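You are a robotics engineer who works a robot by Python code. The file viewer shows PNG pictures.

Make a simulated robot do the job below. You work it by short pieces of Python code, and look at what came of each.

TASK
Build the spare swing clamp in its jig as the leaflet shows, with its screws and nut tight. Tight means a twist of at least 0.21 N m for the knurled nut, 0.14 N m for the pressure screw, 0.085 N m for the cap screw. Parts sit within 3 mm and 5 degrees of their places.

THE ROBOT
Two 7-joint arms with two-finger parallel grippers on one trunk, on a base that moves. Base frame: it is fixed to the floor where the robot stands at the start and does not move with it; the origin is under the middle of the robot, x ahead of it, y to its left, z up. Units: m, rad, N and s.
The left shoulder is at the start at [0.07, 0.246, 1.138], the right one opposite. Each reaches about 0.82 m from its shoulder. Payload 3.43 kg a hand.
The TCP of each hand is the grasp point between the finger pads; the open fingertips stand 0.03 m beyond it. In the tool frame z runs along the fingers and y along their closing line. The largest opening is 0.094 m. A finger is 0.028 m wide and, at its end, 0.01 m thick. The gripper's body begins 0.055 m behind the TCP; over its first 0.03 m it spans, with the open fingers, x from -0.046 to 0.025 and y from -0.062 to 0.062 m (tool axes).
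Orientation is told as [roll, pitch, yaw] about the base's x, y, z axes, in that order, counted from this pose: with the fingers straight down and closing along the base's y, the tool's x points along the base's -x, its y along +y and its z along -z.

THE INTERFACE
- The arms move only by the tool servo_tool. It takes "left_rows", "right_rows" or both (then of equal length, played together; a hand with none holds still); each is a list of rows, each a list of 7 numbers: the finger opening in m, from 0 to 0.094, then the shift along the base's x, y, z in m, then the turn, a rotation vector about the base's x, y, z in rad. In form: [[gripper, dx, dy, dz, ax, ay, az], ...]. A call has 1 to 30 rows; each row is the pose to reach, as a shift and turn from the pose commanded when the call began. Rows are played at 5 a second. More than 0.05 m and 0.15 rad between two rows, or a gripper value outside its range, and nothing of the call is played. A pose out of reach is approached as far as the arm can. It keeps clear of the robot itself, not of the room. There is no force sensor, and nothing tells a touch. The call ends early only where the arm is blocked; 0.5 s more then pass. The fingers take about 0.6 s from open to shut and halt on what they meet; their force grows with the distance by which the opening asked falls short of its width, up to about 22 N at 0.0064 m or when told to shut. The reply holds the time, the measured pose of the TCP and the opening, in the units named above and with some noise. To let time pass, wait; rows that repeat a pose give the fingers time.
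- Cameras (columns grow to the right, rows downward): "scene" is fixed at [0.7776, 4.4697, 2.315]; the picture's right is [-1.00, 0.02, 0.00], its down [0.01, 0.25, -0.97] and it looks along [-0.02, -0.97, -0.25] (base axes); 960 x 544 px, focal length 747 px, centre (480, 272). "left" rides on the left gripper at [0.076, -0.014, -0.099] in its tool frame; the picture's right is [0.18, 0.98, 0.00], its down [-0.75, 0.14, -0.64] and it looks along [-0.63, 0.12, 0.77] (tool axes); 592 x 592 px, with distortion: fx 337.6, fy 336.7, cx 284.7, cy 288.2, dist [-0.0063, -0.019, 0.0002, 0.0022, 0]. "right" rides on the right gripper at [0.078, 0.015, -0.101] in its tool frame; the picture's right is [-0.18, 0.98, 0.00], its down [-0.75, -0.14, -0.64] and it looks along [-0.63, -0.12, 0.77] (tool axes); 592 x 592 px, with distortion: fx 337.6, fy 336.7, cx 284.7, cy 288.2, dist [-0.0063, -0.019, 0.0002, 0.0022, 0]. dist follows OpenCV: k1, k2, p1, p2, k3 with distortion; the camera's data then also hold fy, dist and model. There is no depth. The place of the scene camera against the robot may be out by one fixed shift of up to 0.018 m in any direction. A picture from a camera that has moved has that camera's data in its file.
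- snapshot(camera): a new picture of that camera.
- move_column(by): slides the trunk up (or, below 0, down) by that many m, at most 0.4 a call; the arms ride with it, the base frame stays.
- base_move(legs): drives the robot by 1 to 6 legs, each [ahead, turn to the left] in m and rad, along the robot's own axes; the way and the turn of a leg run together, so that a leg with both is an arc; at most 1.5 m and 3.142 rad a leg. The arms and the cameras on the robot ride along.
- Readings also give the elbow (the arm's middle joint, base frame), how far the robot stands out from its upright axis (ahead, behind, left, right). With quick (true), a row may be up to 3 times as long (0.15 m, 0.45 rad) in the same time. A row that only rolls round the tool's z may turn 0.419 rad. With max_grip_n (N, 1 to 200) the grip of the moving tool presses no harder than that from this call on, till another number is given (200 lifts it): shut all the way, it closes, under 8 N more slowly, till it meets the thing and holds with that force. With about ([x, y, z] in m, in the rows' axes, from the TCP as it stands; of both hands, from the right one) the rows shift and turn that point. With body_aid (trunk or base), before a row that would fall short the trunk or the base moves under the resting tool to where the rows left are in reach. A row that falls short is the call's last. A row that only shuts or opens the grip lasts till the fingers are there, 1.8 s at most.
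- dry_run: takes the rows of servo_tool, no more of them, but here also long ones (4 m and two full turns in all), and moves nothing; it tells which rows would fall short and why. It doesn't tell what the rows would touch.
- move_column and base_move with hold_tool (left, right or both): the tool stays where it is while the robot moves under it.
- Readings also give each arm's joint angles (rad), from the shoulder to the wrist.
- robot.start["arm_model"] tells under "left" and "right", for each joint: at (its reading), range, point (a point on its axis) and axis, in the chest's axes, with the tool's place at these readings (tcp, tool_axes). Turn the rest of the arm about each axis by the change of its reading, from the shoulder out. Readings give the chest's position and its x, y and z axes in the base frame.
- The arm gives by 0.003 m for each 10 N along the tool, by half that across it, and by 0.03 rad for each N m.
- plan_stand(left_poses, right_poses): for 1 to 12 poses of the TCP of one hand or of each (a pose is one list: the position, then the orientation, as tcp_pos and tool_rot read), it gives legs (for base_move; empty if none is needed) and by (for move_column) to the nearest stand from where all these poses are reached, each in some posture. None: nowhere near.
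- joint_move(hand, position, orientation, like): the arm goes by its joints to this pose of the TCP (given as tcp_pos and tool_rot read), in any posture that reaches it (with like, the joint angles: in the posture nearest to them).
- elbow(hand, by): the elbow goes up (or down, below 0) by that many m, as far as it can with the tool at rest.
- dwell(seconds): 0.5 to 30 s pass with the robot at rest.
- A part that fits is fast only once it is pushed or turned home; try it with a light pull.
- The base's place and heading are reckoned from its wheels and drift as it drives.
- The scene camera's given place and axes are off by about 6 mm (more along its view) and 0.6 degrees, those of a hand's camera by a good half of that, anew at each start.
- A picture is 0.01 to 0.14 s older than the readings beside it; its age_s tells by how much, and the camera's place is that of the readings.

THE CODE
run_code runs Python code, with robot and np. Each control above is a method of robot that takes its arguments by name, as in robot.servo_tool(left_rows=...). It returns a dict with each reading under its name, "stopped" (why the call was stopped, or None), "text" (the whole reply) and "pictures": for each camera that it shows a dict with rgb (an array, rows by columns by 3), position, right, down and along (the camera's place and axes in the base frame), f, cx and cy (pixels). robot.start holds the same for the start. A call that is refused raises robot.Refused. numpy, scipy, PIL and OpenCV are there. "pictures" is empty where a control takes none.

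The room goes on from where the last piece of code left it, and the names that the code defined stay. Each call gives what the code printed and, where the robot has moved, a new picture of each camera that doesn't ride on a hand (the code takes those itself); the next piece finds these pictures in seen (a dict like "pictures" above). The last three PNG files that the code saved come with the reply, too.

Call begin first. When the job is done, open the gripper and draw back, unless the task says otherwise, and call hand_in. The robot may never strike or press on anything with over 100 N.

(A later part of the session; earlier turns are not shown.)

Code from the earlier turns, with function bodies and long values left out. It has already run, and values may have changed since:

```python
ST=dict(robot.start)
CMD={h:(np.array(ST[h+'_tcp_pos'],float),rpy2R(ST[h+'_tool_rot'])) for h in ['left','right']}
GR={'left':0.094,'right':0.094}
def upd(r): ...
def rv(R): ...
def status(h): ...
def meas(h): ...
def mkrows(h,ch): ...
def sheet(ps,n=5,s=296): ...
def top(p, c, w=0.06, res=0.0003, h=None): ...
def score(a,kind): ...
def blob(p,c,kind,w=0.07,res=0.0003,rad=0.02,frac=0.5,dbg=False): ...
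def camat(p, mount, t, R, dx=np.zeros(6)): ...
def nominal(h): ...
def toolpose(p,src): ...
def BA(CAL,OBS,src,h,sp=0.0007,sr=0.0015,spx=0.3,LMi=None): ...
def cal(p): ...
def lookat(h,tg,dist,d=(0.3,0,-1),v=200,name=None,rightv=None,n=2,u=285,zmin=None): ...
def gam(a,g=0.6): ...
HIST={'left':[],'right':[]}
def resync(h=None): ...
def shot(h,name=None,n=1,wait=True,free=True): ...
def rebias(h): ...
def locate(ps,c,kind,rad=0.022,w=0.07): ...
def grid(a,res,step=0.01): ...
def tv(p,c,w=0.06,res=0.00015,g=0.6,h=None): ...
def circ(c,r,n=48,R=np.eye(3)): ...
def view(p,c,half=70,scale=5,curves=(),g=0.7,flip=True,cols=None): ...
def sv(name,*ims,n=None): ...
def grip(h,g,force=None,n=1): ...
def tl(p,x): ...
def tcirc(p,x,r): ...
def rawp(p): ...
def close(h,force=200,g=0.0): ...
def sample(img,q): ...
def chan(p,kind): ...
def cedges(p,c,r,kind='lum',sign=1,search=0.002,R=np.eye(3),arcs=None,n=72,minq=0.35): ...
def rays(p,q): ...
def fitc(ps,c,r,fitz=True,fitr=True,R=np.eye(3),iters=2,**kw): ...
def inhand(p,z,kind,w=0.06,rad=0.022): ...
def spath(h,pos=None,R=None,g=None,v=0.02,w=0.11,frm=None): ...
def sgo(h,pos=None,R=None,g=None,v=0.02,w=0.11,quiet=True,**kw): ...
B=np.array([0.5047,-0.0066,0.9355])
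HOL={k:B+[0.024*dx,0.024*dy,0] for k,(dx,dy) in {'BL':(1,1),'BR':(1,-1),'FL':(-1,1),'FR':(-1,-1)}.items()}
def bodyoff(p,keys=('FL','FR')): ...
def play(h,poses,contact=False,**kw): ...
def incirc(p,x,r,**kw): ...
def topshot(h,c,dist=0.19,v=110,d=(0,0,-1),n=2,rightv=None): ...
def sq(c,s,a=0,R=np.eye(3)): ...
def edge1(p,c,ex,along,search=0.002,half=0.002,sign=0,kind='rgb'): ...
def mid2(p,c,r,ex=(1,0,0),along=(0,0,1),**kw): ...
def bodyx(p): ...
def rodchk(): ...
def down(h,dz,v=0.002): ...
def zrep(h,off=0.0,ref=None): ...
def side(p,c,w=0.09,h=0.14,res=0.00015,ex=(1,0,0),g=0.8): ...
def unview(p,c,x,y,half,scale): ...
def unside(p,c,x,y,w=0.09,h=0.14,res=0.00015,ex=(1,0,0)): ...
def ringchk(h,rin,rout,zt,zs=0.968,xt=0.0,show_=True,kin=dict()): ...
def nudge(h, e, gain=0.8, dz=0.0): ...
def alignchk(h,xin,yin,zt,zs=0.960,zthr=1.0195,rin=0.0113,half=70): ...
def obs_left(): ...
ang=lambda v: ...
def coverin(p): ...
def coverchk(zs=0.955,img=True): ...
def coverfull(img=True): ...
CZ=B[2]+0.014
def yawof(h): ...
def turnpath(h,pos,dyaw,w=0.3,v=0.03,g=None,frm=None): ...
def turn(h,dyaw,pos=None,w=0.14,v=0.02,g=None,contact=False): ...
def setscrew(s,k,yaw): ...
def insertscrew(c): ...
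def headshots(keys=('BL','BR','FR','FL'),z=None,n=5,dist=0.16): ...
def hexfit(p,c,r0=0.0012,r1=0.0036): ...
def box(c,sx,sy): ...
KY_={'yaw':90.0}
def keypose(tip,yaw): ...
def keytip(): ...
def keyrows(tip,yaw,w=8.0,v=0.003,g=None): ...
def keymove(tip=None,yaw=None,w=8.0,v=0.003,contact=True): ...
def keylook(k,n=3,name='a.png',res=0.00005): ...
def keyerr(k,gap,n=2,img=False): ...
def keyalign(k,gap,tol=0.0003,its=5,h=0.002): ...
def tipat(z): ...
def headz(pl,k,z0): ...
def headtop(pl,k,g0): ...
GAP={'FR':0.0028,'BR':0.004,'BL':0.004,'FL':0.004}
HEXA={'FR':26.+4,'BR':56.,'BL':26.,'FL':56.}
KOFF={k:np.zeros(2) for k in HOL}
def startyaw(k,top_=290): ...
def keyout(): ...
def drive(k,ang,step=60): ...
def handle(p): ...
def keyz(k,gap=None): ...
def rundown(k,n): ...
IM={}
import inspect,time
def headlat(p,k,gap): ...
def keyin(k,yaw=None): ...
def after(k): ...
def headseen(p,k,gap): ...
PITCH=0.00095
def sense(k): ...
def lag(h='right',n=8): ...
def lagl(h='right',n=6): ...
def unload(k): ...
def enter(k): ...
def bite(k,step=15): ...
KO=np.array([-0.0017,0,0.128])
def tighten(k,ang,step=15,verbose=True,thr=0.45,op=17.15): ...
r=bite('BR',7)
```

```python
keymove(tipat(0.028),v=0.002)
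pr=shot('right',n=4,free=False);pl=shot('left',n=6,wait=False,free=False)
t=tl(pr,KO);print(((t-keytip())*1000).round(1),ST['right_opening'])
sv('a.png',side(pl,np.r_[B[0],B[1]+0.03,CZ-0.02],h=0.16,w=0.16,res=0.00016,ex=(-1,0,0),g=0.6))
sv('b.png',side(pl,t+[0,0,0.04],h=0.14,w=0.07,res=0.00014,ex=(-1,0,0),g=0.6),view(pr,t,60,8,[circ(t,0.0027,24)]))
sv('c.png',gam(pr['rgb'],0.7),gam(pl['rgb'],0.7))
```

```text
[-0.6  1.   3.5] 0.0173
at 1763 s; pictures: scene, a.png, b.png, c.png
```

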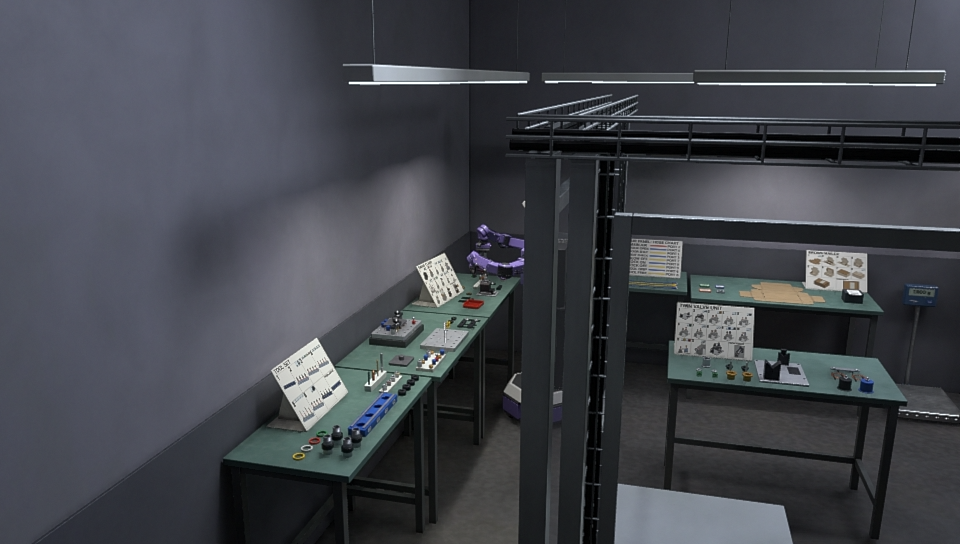

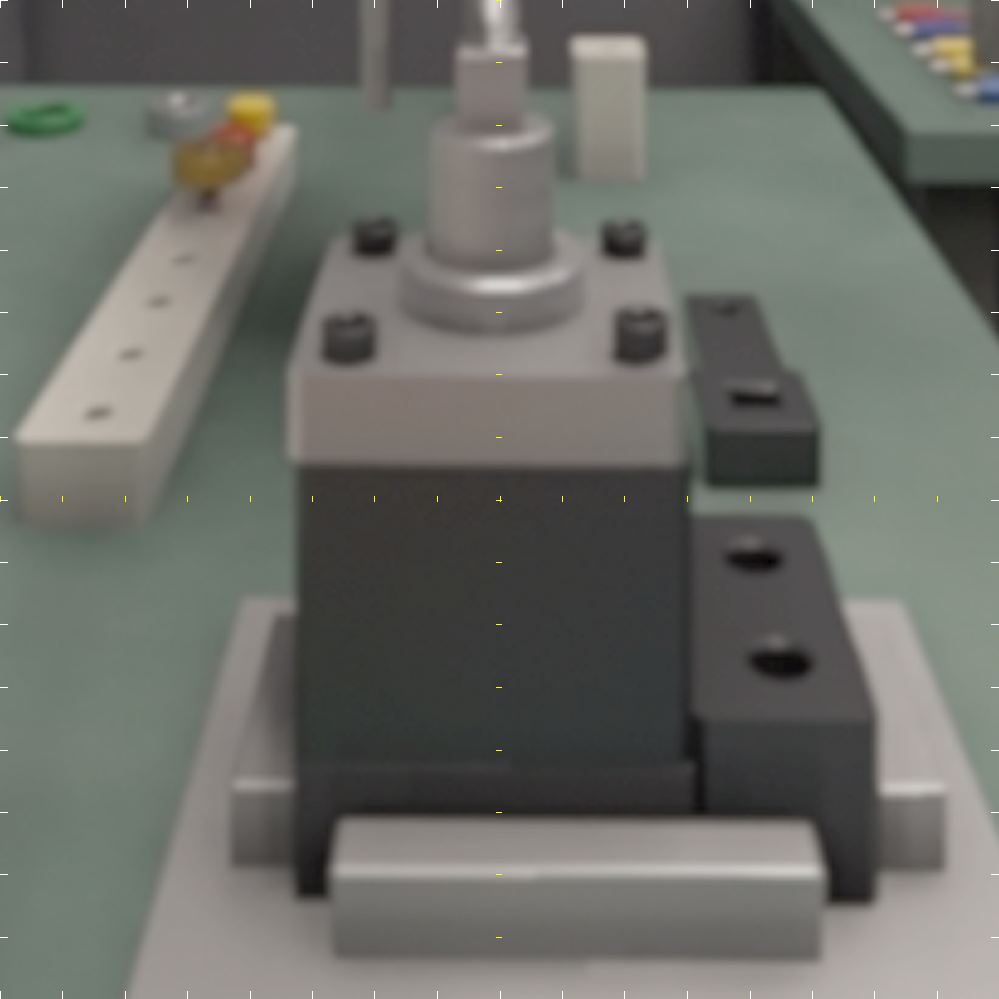

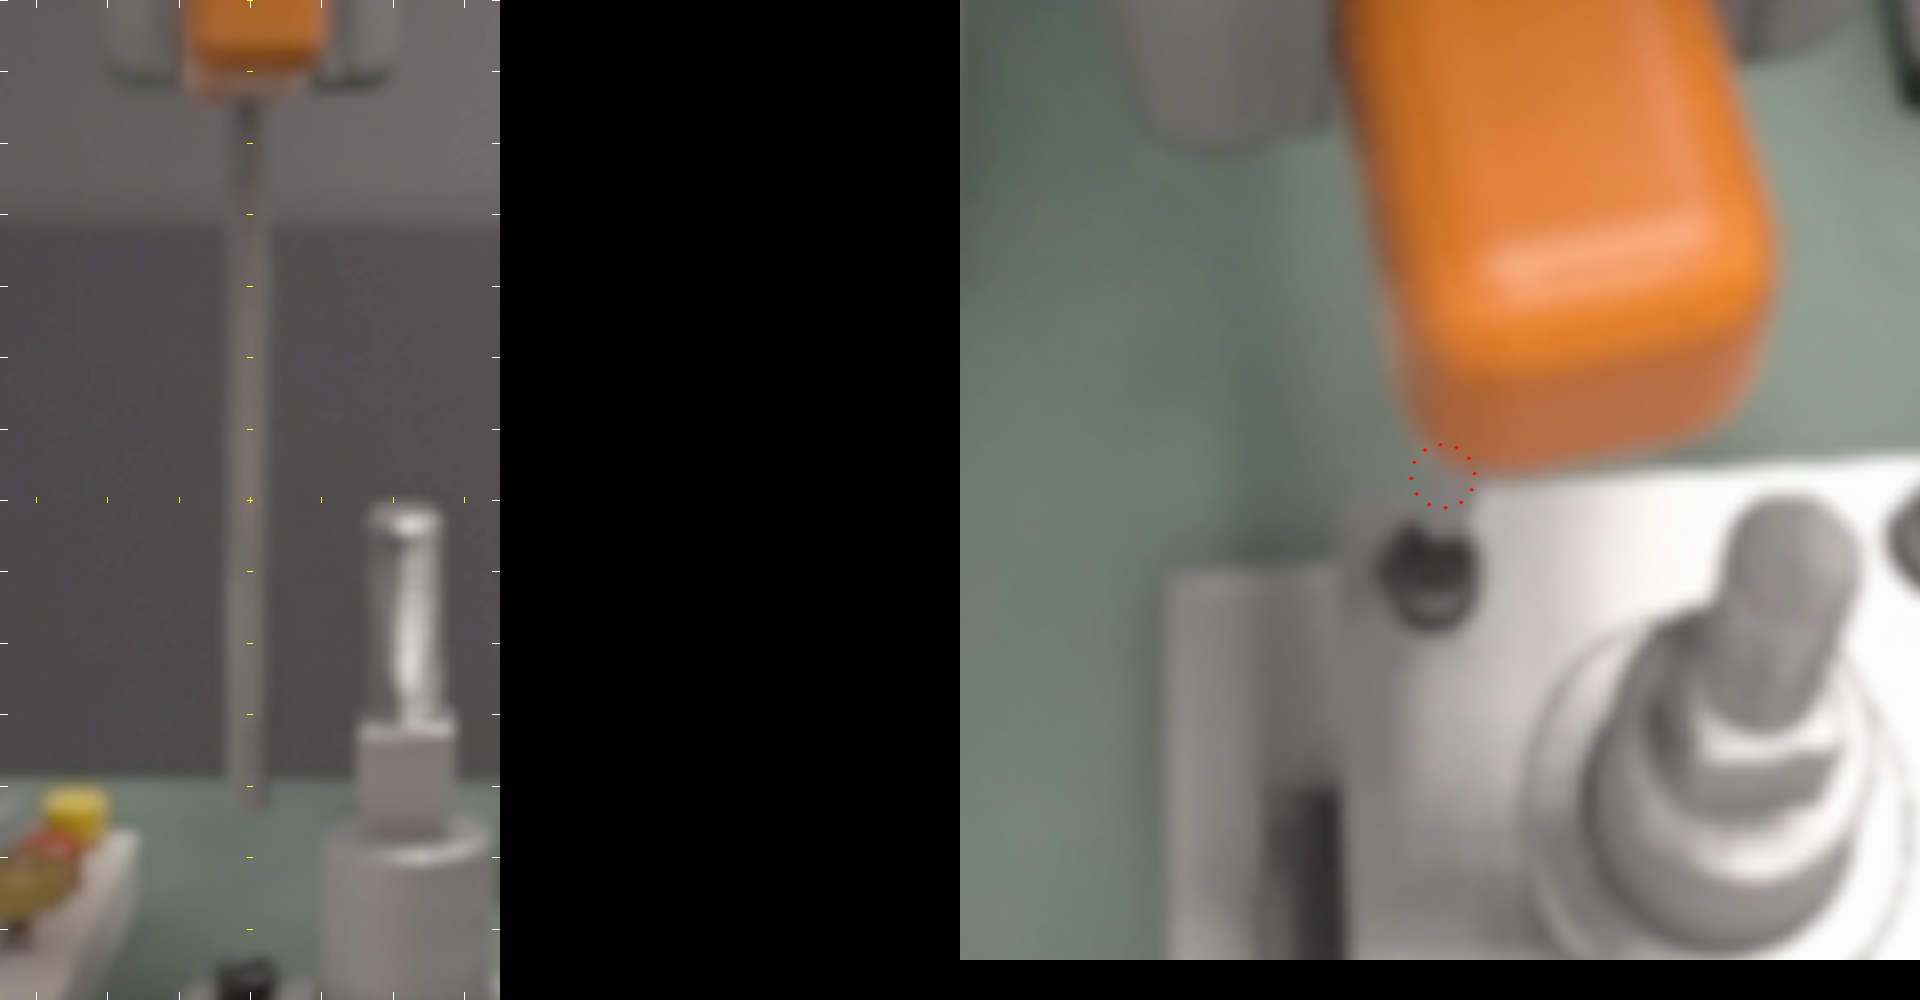

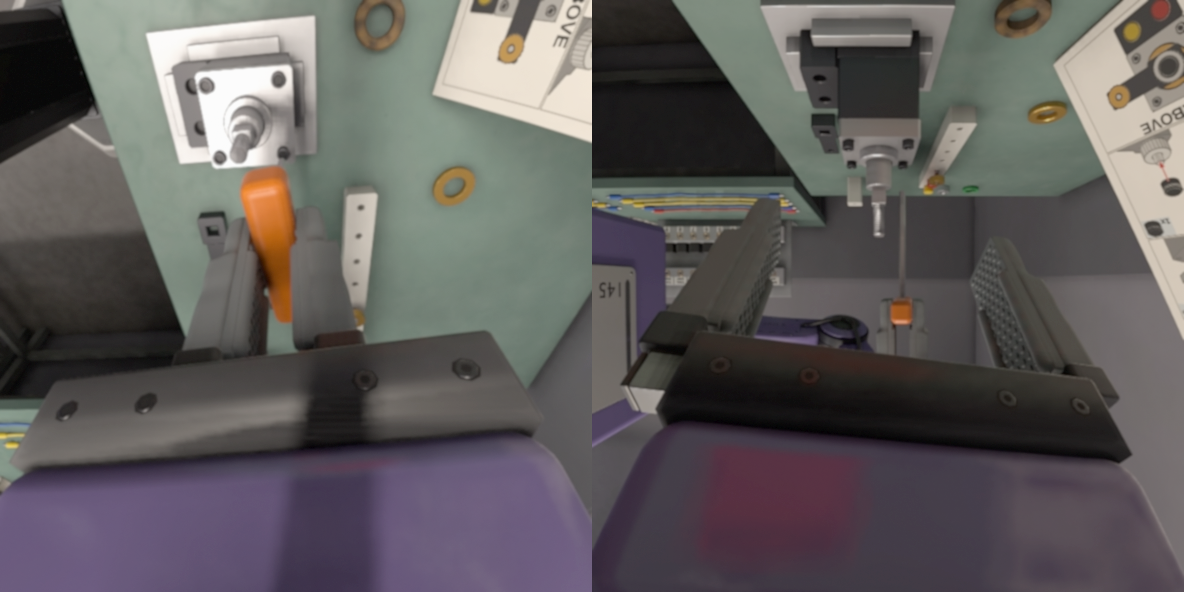

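```python
def keycal():
    global KO
    keymove(tipat(0.05),v=0.005)
    ims=[];A=[];b=[];A2=[];b2=[];zs=[]
    for y in (270,180,90,0):
        keymove(None,y,contact=False)
        pr=shot('right',n=2,free=False);pl=shot('left',n=6,wait=False,free=False)
        t=tl(pr,KO);R=pr['tool'][1]
        o1=mid2(pl,t+[0,0,0.008],0.003,half=0.003,search=0.004,kind='lum',sign=-1)
        o2=mid2(pl,t+[0,0,0.06],0.003,half=0.003,search=0.004,kind='lum',sign=-1)
        z=edge1(pl,t+[o1[0],0,0],(0,0,-1),(1,0,0),half=0.001,search=0.007,kind='lum',sign=-1)
        print(y,np.round(np.array(o1)*1000,2),np.round(np.array(o2)*1000,2),round(z*1000,2))
        A.append([R[0,0],R[0,1],1]);b.append(o1[0]);b2.append(o2[0]);zs.append(z)
        ims.append(side(pl,t+[0,0,0.03],h=0.09,w=0.024,res=0.0001,ex=(-1,0,0),g=0.6))
    s1=np.linalg.lstsq(np.array(A),np.array(b),rcond=None)[0];s2=np.linalg.lstsq(np.array(A),np.array(b2),rcond=None)[0]
    print('low',(s1*1000).round(2),'high',(s2*1000).round(2),'z',np.round(np.array(zs)*1000,2));sv('a.png',*ims)
    return s1,s2,zs
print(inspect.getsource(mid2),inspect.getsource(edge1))
s1,s2,zs=keycal()
```

```text
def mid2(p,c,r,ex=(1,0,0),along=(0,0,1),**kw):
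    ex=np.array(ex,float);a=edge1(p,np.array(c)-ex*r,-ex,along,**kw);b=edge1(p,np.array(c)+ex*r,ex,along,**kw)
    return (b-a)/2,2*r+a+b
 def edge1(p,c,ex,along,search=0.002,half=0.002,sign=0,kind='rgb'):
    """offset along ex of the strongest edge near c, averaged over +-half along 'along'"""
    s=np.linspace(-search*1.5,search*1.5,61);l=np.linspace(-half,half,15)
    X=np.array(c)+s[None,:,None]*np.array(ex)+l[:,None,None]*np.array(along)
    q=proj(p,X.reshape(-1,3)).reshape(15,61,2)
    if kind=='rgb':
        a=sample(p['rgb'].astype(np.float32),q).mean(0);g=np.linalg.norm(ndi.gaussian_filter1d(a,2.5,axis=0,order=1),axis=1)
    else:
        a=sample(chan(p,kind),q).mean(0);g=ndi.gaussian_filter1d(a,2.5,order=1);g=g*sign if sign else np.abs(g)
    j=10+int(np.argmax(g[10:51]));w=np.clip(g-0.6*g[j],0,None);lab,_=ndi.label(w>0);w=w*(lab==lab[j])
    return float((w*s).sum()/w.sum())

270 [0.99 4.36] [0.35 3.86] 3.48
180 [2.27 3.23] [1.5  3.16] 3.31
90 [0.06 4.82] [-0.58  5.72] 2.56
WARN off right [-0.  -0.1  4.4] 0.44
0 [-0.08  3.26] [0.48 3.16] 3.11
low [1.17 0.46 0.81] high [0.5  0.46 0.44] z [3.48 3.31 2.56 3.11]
at 1776 s; pictures: scene, a.png
```

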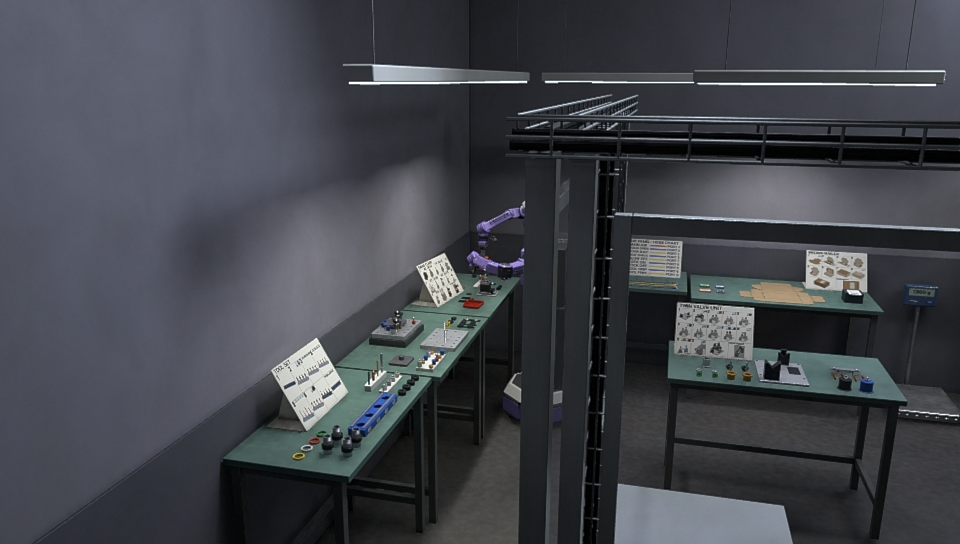

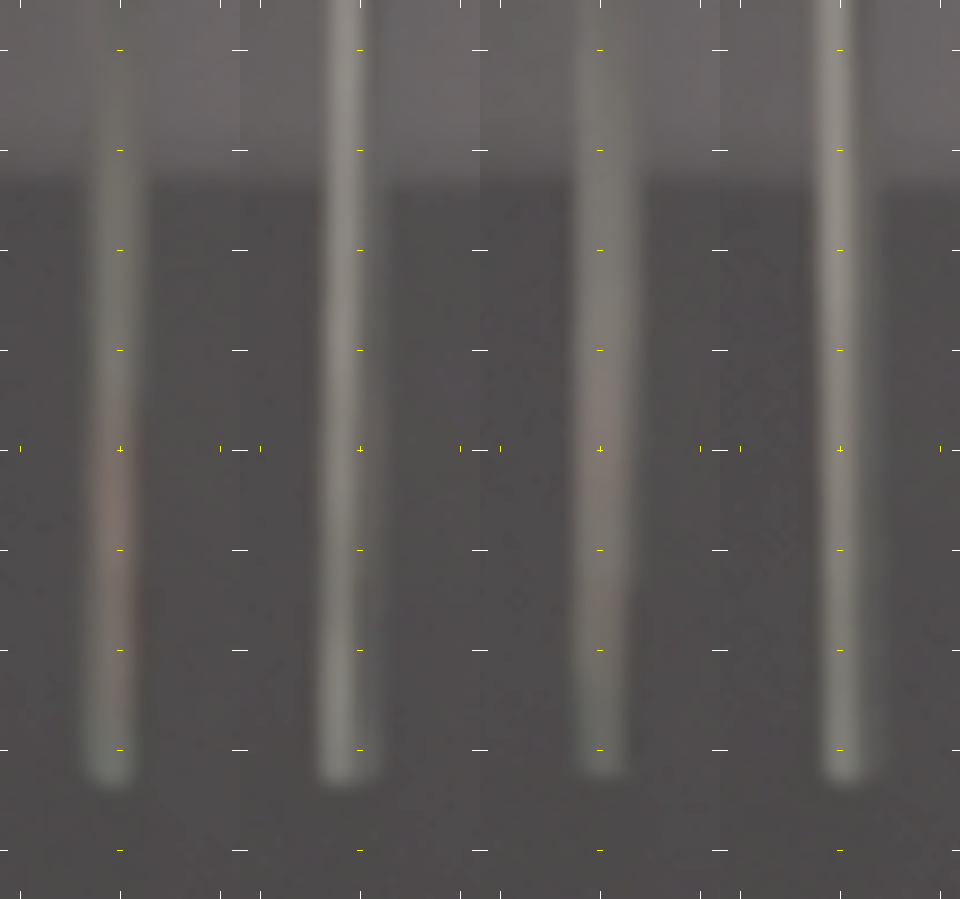

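```python
KO=np.array([-0.0004,0.0003,0.131])
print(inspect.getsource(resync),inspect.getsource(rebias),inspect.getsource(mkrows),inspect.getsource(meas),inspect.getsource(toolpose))
es=[]
for dz in (0.004,-0.004,0.003,-0.003):
    keymove(keytip()+[0,0,dz],v=0.002);upd(robot.dwell(seconds=1.0));t,R=meas('right');es.append(np.r_[(t-CMD['right'][0])*1000,np.degrees(rv(R@CMD['right'][1].T))])
print(np.round(es,2));print(ST['trunk travel left (down, up)'],ST['chest position']);status('left')
```

```text
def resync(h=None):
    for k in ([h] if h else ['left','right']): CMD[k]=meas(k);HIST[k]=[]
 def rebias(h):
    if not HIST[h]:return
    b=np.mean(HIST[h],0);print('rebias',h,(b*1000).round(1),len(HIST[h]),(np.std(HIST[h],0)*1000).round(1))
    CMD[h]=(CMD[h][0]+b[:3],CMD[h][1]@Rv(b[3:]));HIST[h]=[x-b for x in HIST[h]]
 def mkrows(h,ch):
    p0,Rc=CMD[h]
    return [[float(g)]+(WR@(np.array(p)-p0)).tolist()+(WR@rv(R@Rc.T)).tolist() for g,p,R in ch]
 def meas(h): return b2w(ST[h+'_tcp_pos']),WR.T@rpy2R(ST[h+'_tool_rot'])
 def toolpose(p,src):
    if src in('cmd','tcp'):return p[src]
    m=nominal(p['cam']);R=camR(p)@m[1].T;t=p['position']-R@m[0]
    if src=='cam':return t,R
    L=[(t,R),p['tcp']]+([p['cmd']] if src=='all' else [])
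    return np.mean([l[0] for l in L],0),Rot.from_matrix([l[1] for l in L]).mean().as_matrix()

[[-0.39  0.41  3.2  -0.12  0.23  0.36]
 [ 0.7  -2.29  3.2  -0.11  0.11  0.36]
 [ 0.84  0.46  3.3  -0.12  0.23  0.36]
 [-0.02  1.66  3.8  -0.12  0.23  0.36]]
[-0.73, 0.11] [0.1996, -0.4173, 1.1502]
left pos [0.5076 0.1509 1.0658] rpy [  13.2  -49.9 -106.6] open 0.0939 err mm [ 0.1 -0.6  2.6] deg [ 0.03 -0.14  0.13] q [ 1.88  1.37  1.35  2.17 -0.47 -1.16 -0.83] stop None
at 1783 s; pictures: scene
```

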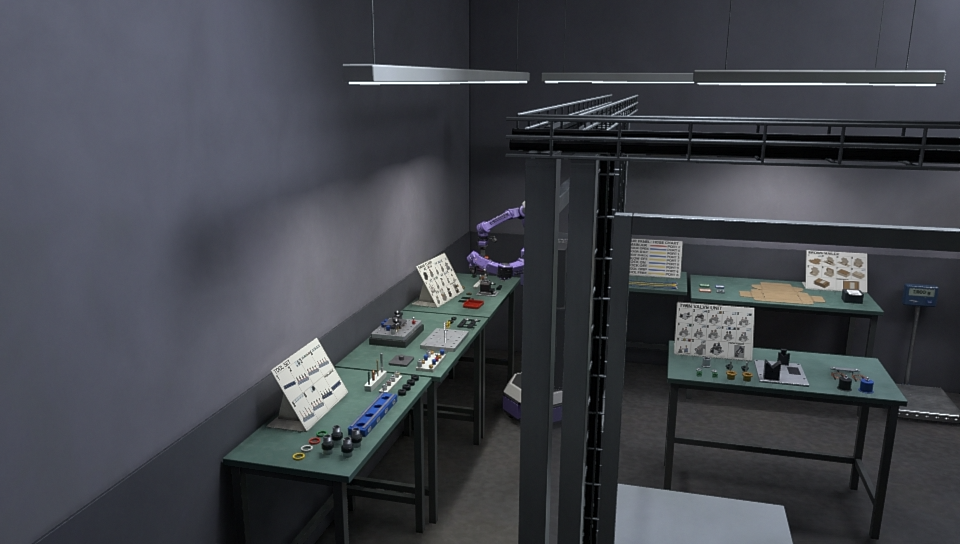

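```python
CMD['right']=(CMD['right'][0]+[0,0,0.0028],CMD['right'][1]);CMD['left']=(CMD['left'][0]+[0,0,0.002],CMD['left'][1]);HIST['left']=[];HIST['right']=[]
def unload(k):
    for i in range(12):
        if ST['right_opening']<0.01745: break
        keymove(None,KY_['yaw']+1.5,w=1.5);upd(robot.dwell(seconds=0.5))
    keymove(None,KY_['yaw']+3.5,w=1.5);print('unloaded',sense(k));HEXA[k]=(KY_['yaw'])%60
    keymove(keytip()+[0,0,0.003],v=0.001);print('up',sense(k));keymove(tipat(0.018),v=0.002);print('out',sense(k))
keymove(np.r_[HOL['BR'][:2]+KOFF['BR'],CZ+0.022],v=0.005)
k='BR';print(enter(k));pr,pl,ims=keylook(k)
```

```text
key err [0.47 0.99] q 0.05 head-model [0.46 0.22] cmd [0.46 0.56] tip above head 2.9
  key err [0.11 0.06] q 0.041 head-model [0.   0.28] cmd [ 0.08 -0.24] tip above head 2.7
  yaw 276 tip z 2.3 cmd 0.8 dxy [ 0.7 -0.2] open 0.0173 dyaw 0.16 handle 0.59
  yaw 276 tip z 2.0 cmd -0.5 dxy [ 0.6 -0.6] open 0.0173 dyaw 0.21 handle 0.58
True
tip-hole meas [ 0.7 -0.5  1.9] cmd [ 0.2  0.1 -0.5] yaw 276 open 0.0173
at 1801 s; pictures: scene, a.png
```

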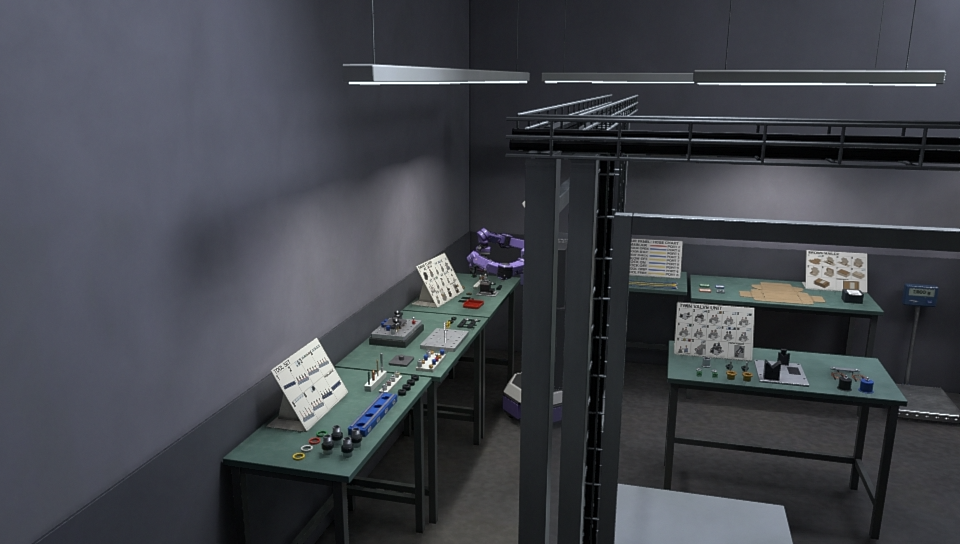

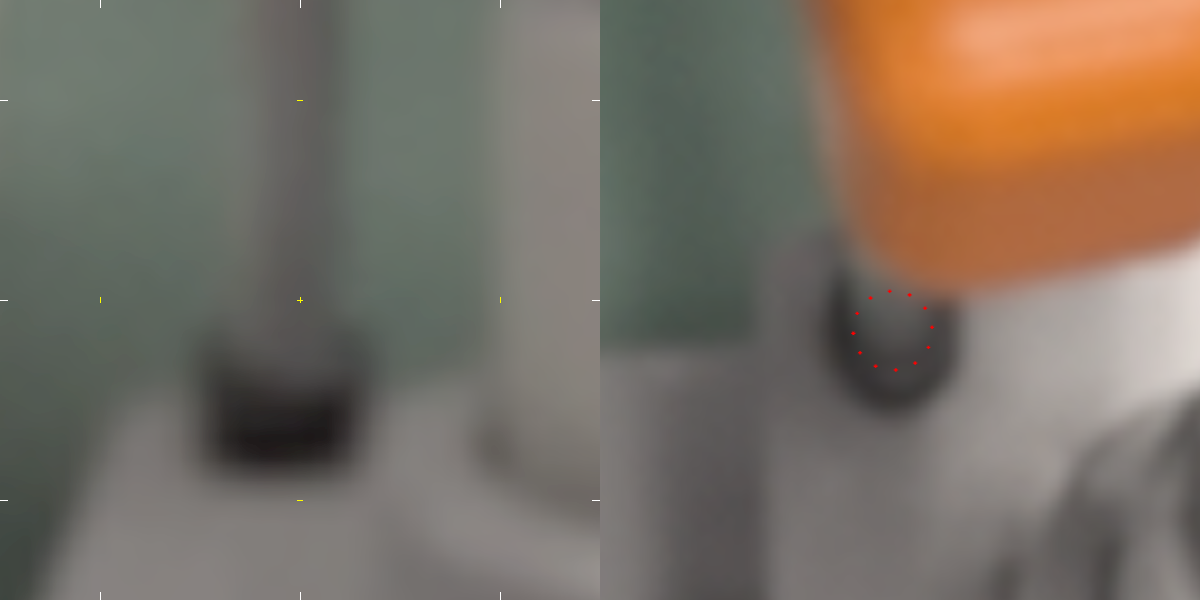

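```python
r=tighten(k,150,5,thr=1.0,op=17.9);after(k);print(r,lagl(n=3));sv('b.png',IM[k])
```

```text
(271, 17.3, 0.39, 0.37, 1.8) (266, 17.3, 0.35, 0.62, 1.1) (261, 17.3, 0.36, 0.67, 1.8) (256, 17.4, 0.33, 0.59, 1.6) (251, 17.4, 0.28, 0.77, 1.9) (246, 17.4, 0.29, 0.54, 1.5) (241, 17.4, 0.25, 0.71, 1.2) (236, 17.4, 0.06, 0.69, 1.5) (231, 17.4, 0.06, 0.83, 1.8) (226, 17.4, 0.04, 0.92, 1.6) (221, 17.2, -0.07, 0.97, 2.2) (216, 17.2, -0.12, 1.0, 1.9) (211, 17.2, -0.32, 1.33, 1.8) (206, 19.5, -2.11, 1.61, 1.4) 
load after 70
BR head [np.float64(3.83), 2.72, np.float64(2.22), 1.52, 0.85, 0.2] gap est 0.12
True [[1.49, 1.49, 1.49], [19.5, 19.5, 19.5]]
at 1821 s; pictures: scene, b.png
```

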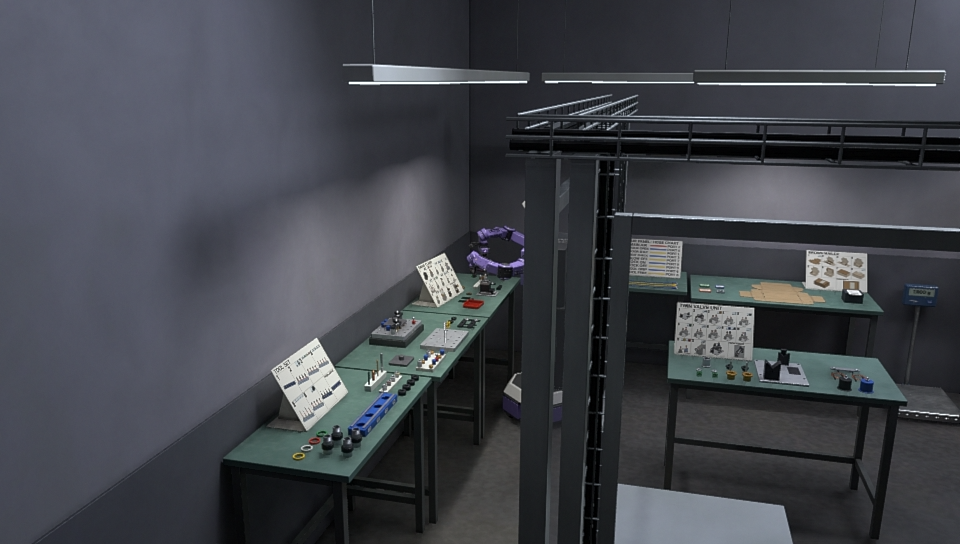

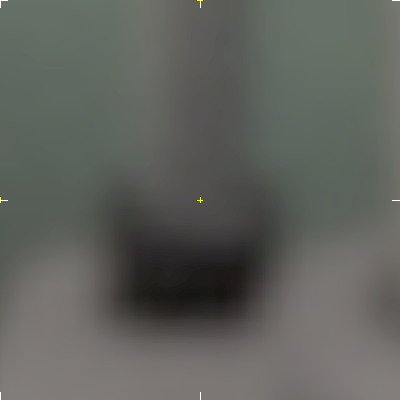

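```python
unload(k)
pr,pl,ims=keylook(k)
```

```text
unloaded (215.5, 17.3, 0.18, 0.06, 2.0)
up (215.5, 17.3, 0.21, 0.16, 2.7)
out (215.5, 17.3, 0.27, 0.12, 19.5)
tip-hole meas [ 0.1 -0.  19.4] cmd [ 0.2  0.1 18. ] yaw 215.5 open 0.0173
at 1832 s; pictures: scene, a.png
```

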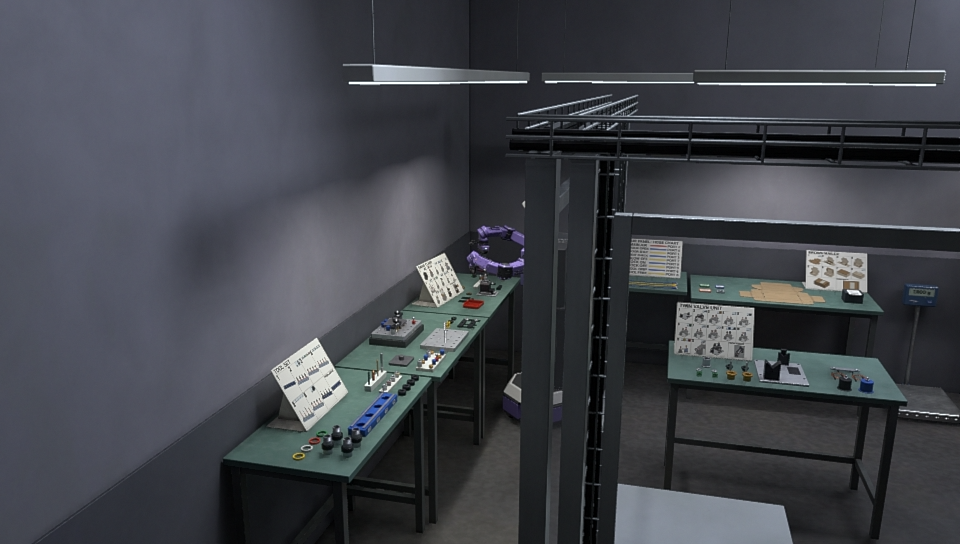

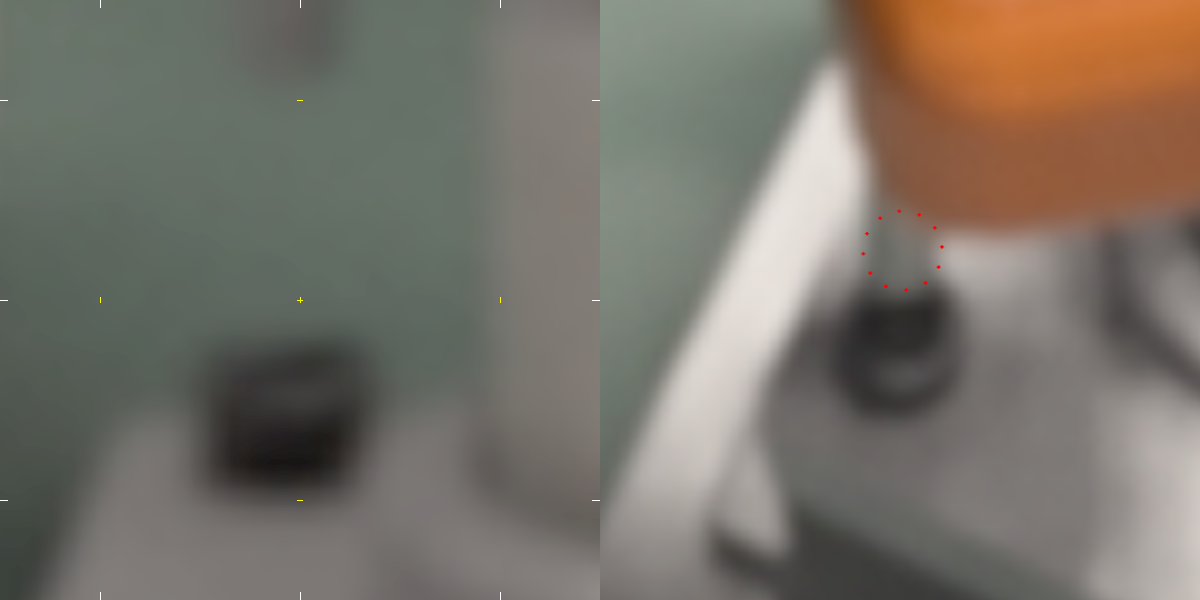

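```python
k='BL';GAP[k]=0.0003;KOFF[k]=np.array([0.0003,0.0001]);print(HEXA)
if enter(k):
    r=tighten(k,200,5,thr=1.0,op=17.9);after(k);print(r,lagl(n=3))
sv('b.png',IM[k])
```

```text
{'FR': 56.5, 'BR': 35.5, 'BL': 54.0, 'FL': 8.0}
  key err [-0.56  0.33] q 0.122 head-model [0.04 0.04] cmd [0.3 0.1] tip above head 3.3
  key err [ 0.16 -0.32] q 0.133 head-model [-0.35  0.96] cmd [ 0.75 -0.16] tip above head 3.1
  yaw 234.0 tip z 4.0 cmd 0.8 dxy [-1.1 -0.5] open 0.0173 dyaw 0.18 handle 0.16
searching
  yaw 234.0 tip z 3.9 cmd 0.8 dxy [-0.7 -0.2] open 0.0173 dyaw -0.29 handle 0.15
  yaw 234.0 tip z 2.6 cmd 0.8 dxy [-0.2 -0.7] open 0.0173 dyaw 0.03 handle 0.16
  yaw 234.0 tip z 2.2 cmd -0.5 dxy [ 0.  -0.9] open 0.0173 dyaw 0.03 handle 0.21
(229.0, 17.4, -0.48, 1.21, 2.2) (224.0, 20.1, -1.9, 1.24, 1.5) 
load after 10
BL head [np.float64(4.02), np.float64(3.12), np.float64(2.19), 1.57, 0.25] gap est 0.27
True [[1.25, 1.14, 1.14], [20.1, 20.2, 20.2]]
at 1855 s; pictures: scene, b.png
```

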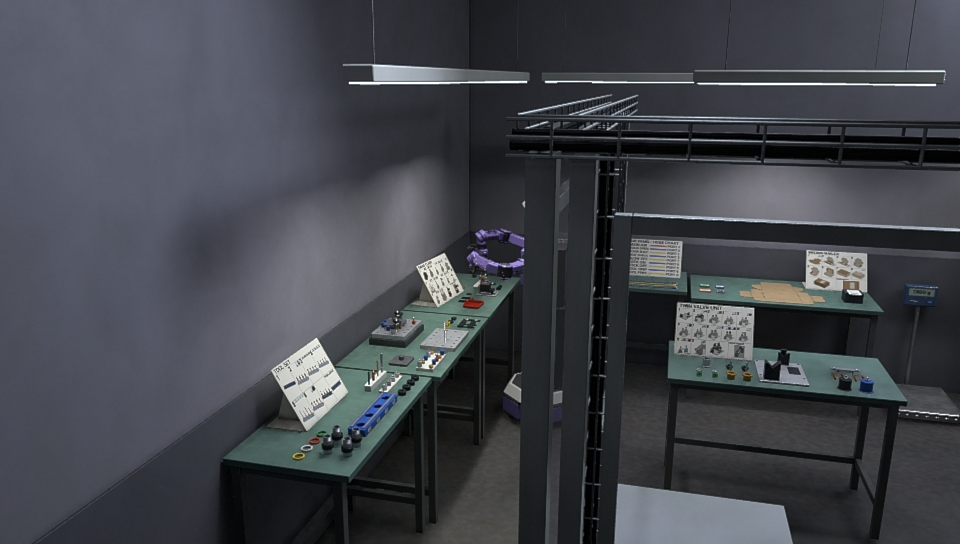

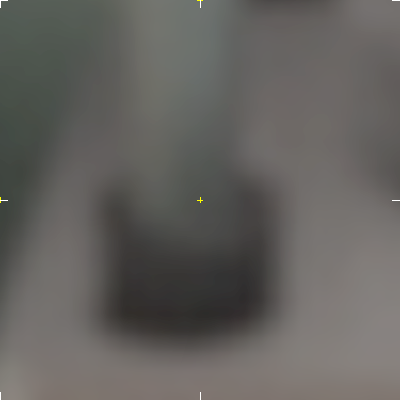

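```python
unload(k)
k='FL';GAP[k]=0.0014;KOFF[k]=np.array([0.0003,0.0001])
if enter(k):
    r=tighten(k,int((KY_['yaw']+90)//8*8),8,thr=1.0,op=17.9);after(k);print(r,lagl(n=3))
sv('b.png',IM[k])
```

```text
unloaded (233.5, 17.0, 0.12, 0.03, 1.6)
up (233.5, 17.0, 0.12, 0.11, 2.5)
out (233.5, 17.0, 0.11, 0.16, 18.8)
  key err [-1.02  0.29] q 0.186 head-model [1.04 0.7 ] cmd [0.3 0.1] tip above head 1.8
  key err [-0.12  0.1 ] q 0.194 head-model [-0.01  0.01] cmd [ 1.12 -0.13] tip above head 3.0
  yaw 248.0 tip z 2.3 cmd 1.9 dxy [-0.6 -0.6] open 0.017 dyaw 0.01 handle 0.31
  yaw 248.0 tip z 2.2 cmd 0.6 dxy [-0.1 -0.7] open 0.017 dyaw 0.07 handle 0.28
(240.0, 17.0, 0.26, 0.07, 2.4) (232.0, 17.0, 0.24, 0.09, 2.0) (224.0, 17.0, 0.18, -0.01, 2.2) (216.0, 17.0, 0.2, -0.03, 2.4) (208.0, 17.0, 0.17, 0.02, 3.0) (200.0, 17.0, 0.16, -0.03, 3.2) (192.0, 17.0, 0.18, -0.12, 2.8) (184.0, 17.0, 0.33, 0.01, 2.5) (176.0, 17.0, 0.55, -0.06, 2.3) (168.0, 17.0, 0.48, -0.22, 2.3) (160.0, 17.0, 0.56, 0.09, 2.3) (152.0, 17.0, 0.68, 0.03, 2.6) (144.0, 17.0, 0.72, -0.21, 2.4) (136.0, 17.0, 0.8, -0.06, 2.7) (128.0, 17.0, 0.8, -0.29, 3.0) (120.0, 17.0, 0.8, 0.13, 2.5) (112.0, 17.0, 0.8, -0.14, 2.5) (104.0, 17.0, 0.81, -0.08, 2.7) (96.0, 17.0, 0.79, -0.21, 2.7) (88.0, 17.0, 0.8, -0.07, 3.0) (80.0, 17.0, 0.81, -0.07, 2.3) (72.0, 17.0, 0.83, -0.17, 2.2) (64.0, 17.0, 0.9, -0.19, 2.7) (56.0, 17.0, 0.81, -0.09, 3.3) (48.0, 17.0, 0.84, -0.11, 2.8) (40.0, 17.0, 0.84, -0.29, 2.0) (32.0, 17.0, 0.79, 0.13, 2.3) (24.0, 17.0, 0.75, -0.07, 1.8) (16.0, 17.0, 0.76, -0.21, 2.1) (8.0, 17.0, 0.79, -0.21, 1.8) (0.0, 17.0, 0.76, 0.02, 2.0) (-8.0, 17.0, 0.75, -0.13, 1.8) (-16.0, 17.0, 0.74, -0.01, 1.5) (-24.0, 17.0, 0.66, 0.08, 1.1) (-32.0, 17.0, 0.63, -0.17, 1.3) (-40.0, 17.0, 0.6, 0.16, 2.0) (-48.0, 17.0, 0.53, 0.18,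 2.1) (-56.0, 17.0, 0.52, 0.05, 2.0) (-64.0, 17.0, 0.55, -0.05, 2.1) (-72.0, 17.0, 0.51, -0.2, 1.7) (-80.0, 17.0, 0.5, -0.13, 2.0) (-88.0, 17.0, 0.46, -0.02, 2.4) 
FL head [np.float64(3.94), np.float64(3.18), np.float64(2.3), 1.15] gap est 0.51
False [[0.01, 0.01, 0.01], [17.0, 17.0, 17.0]]
at 1932 s; pictures: scene, b.png
```

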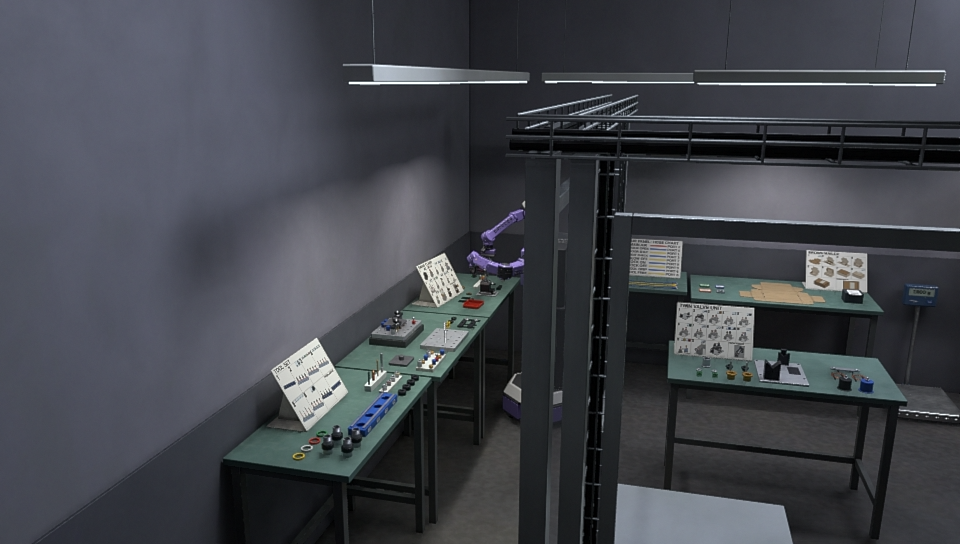

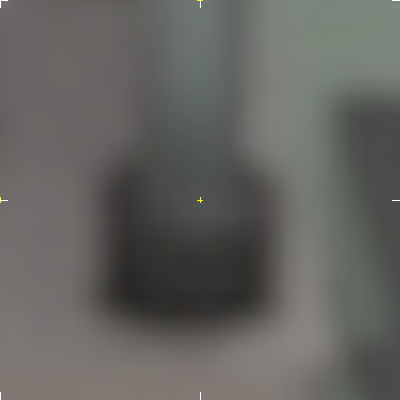

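```python
keyout();GAP[k]=0.0008
if enter(k):
    r=tighten(k,int((KY_['yaw']+90)//8*8),8,thr=1.0,op=17.7);after(k);print(r,lagl(n=3))
sv('b.png',IM[k])
```

```text
key err [ 0.37 -0.57] q 0.086 head-model [ 0.02 -0.57] cmd [ 0.77 -0.07] tip above head 3.6
  key err [ 0.31 -0.64] q 0.091 head-model [-0.36  0.34] cmd [0.47 0.39] tip above head 3.1
WARN off right [-2.   0.4  5. ] 0.32
  key err [-0.72  0.68] q 0.07 head-model [-0.93  0.26] cmd [0.22 0.9 ] tip above head 6.3
  key err [ 0.22 -0.77] q 0.079 head-model [-0.41 -0.29] cmd [0.8  0.36] tip above head 2.9
  yaw 276.0 tip z 7.9 cmd 1.3 dxy [-1.2 -1.8] open 0.017 dyaw -0.26 handle 1.44
searching
  yaw 276.0 tip z 7.4 cmd 1.3 dxy [-0.9 -0.8] open 0.017 dyaw -0.0 handle 1.43
  yaw 276.0 tip z 7.4 cmd 1.3 dxy [-1.8  0.2] open 0.017 dyaw 0.03 handle 1.43
NOT IN
tip-hole meas [-1.   0.5  7.4] cmd [0.8 0.4 1.3] yaw 276.0 open 0.017
at 1962 s; pictures: scene, a.png, b.png
```

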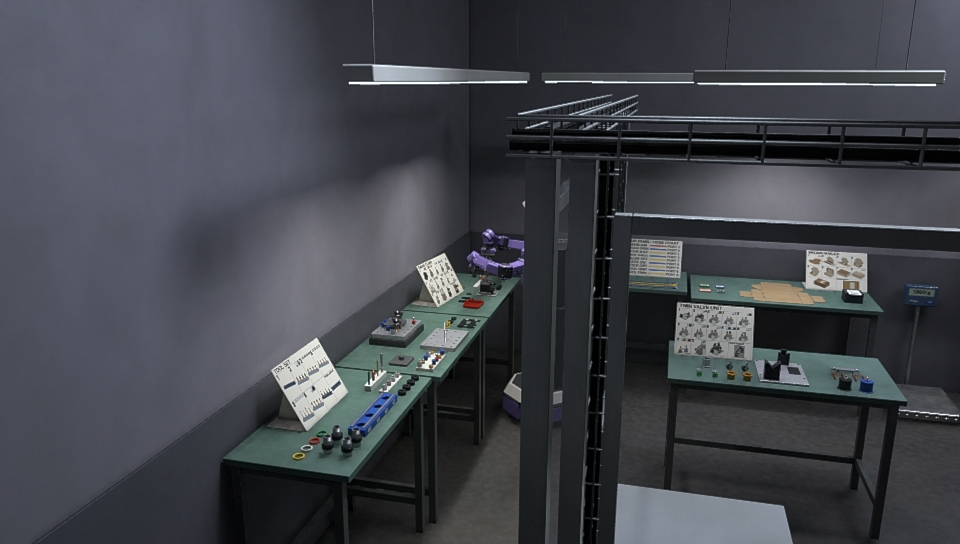

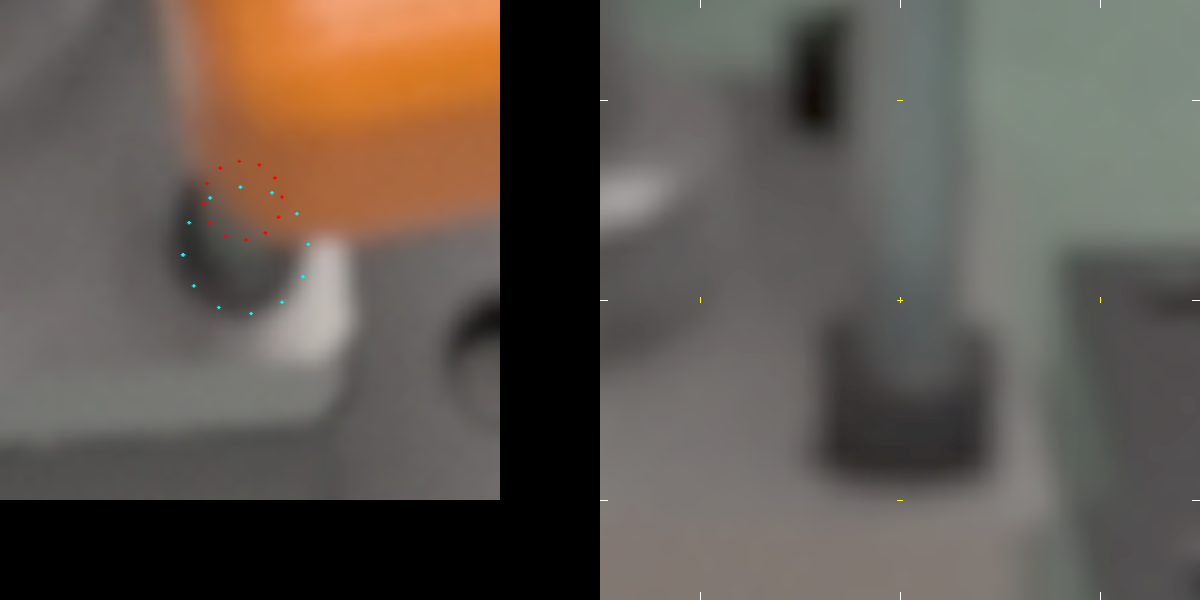

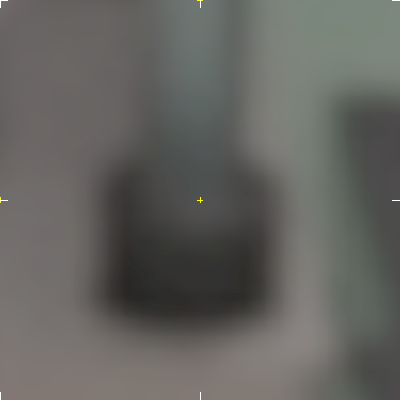

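```python
print(GR,ST['lastplay'][:1500])
keymove(tipat(0.0055),v=0.001)
pr=shot('right',n=4,free=False);pl=shot('left',n=6,wait=False,free=False)
t=tl(pr,KO);print(((t-keytip())*1000).round(1),ST['right_opening'],(t[2]-CZ)*1000)
sv('b.png',side(pl,t+[0,0,0.07],h=0.17,w=0.07,res=0.00016,ex=(-1,0,0),g=0.6),side(pl,tl(pr,[0,0,0.025]),h=0.07,w=0.07,res=0.00008,ex=(-1,0,0),g=0.6))
sv('c.png',gam(pr['rgb'],0.7))
```

```text
{'left': 0.094, 'right': 0.0} time: 1961.4
left_tcp_pos: [0.6383, -0.3837, 1.0642]
left_tool_rot: [0.23, -0.871, -2.141]
left_opening: 0.0939
left_joint angles: [1.831, 1.372, 1.393, 2.173, -0.478, -1.166, -0.826]
left_elbow: [0.498, 0.0402, 1.1697]
right_tcp_pos: [0.576, -0.5057, 1.0875]
right_tool_rot: [0.003, 0.003, -1.746]
right_opening: 0.017
right_joint angles: [1.588, 0.257, 1.911, 1.808, -0.539, -2.435, -2.323]
right_elbow: [0.4564, -0.7998, 1.1685]
right joints allow a turn about the tool's z of: [6.283, -1.047]
trunk travel left (down, up): [-0.73, 0.11]
robot x, y, heading: [0.1997, -0.4165, -0.291]
stands out: [0.474, 0.272, 0.593, 0.354]
chest position: [0.1992, -0.417, 1.1522]
chest axes: [[0.958, -0.2869, 0.0007], [0.2869, 0.958, 0.0], [-0.0007, 0.0002, 1.0]]
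[-0.6  0.2  1.5] 0.017 6.966133463326973
at 1964 s; pictures: scene, b.png, c.png
```

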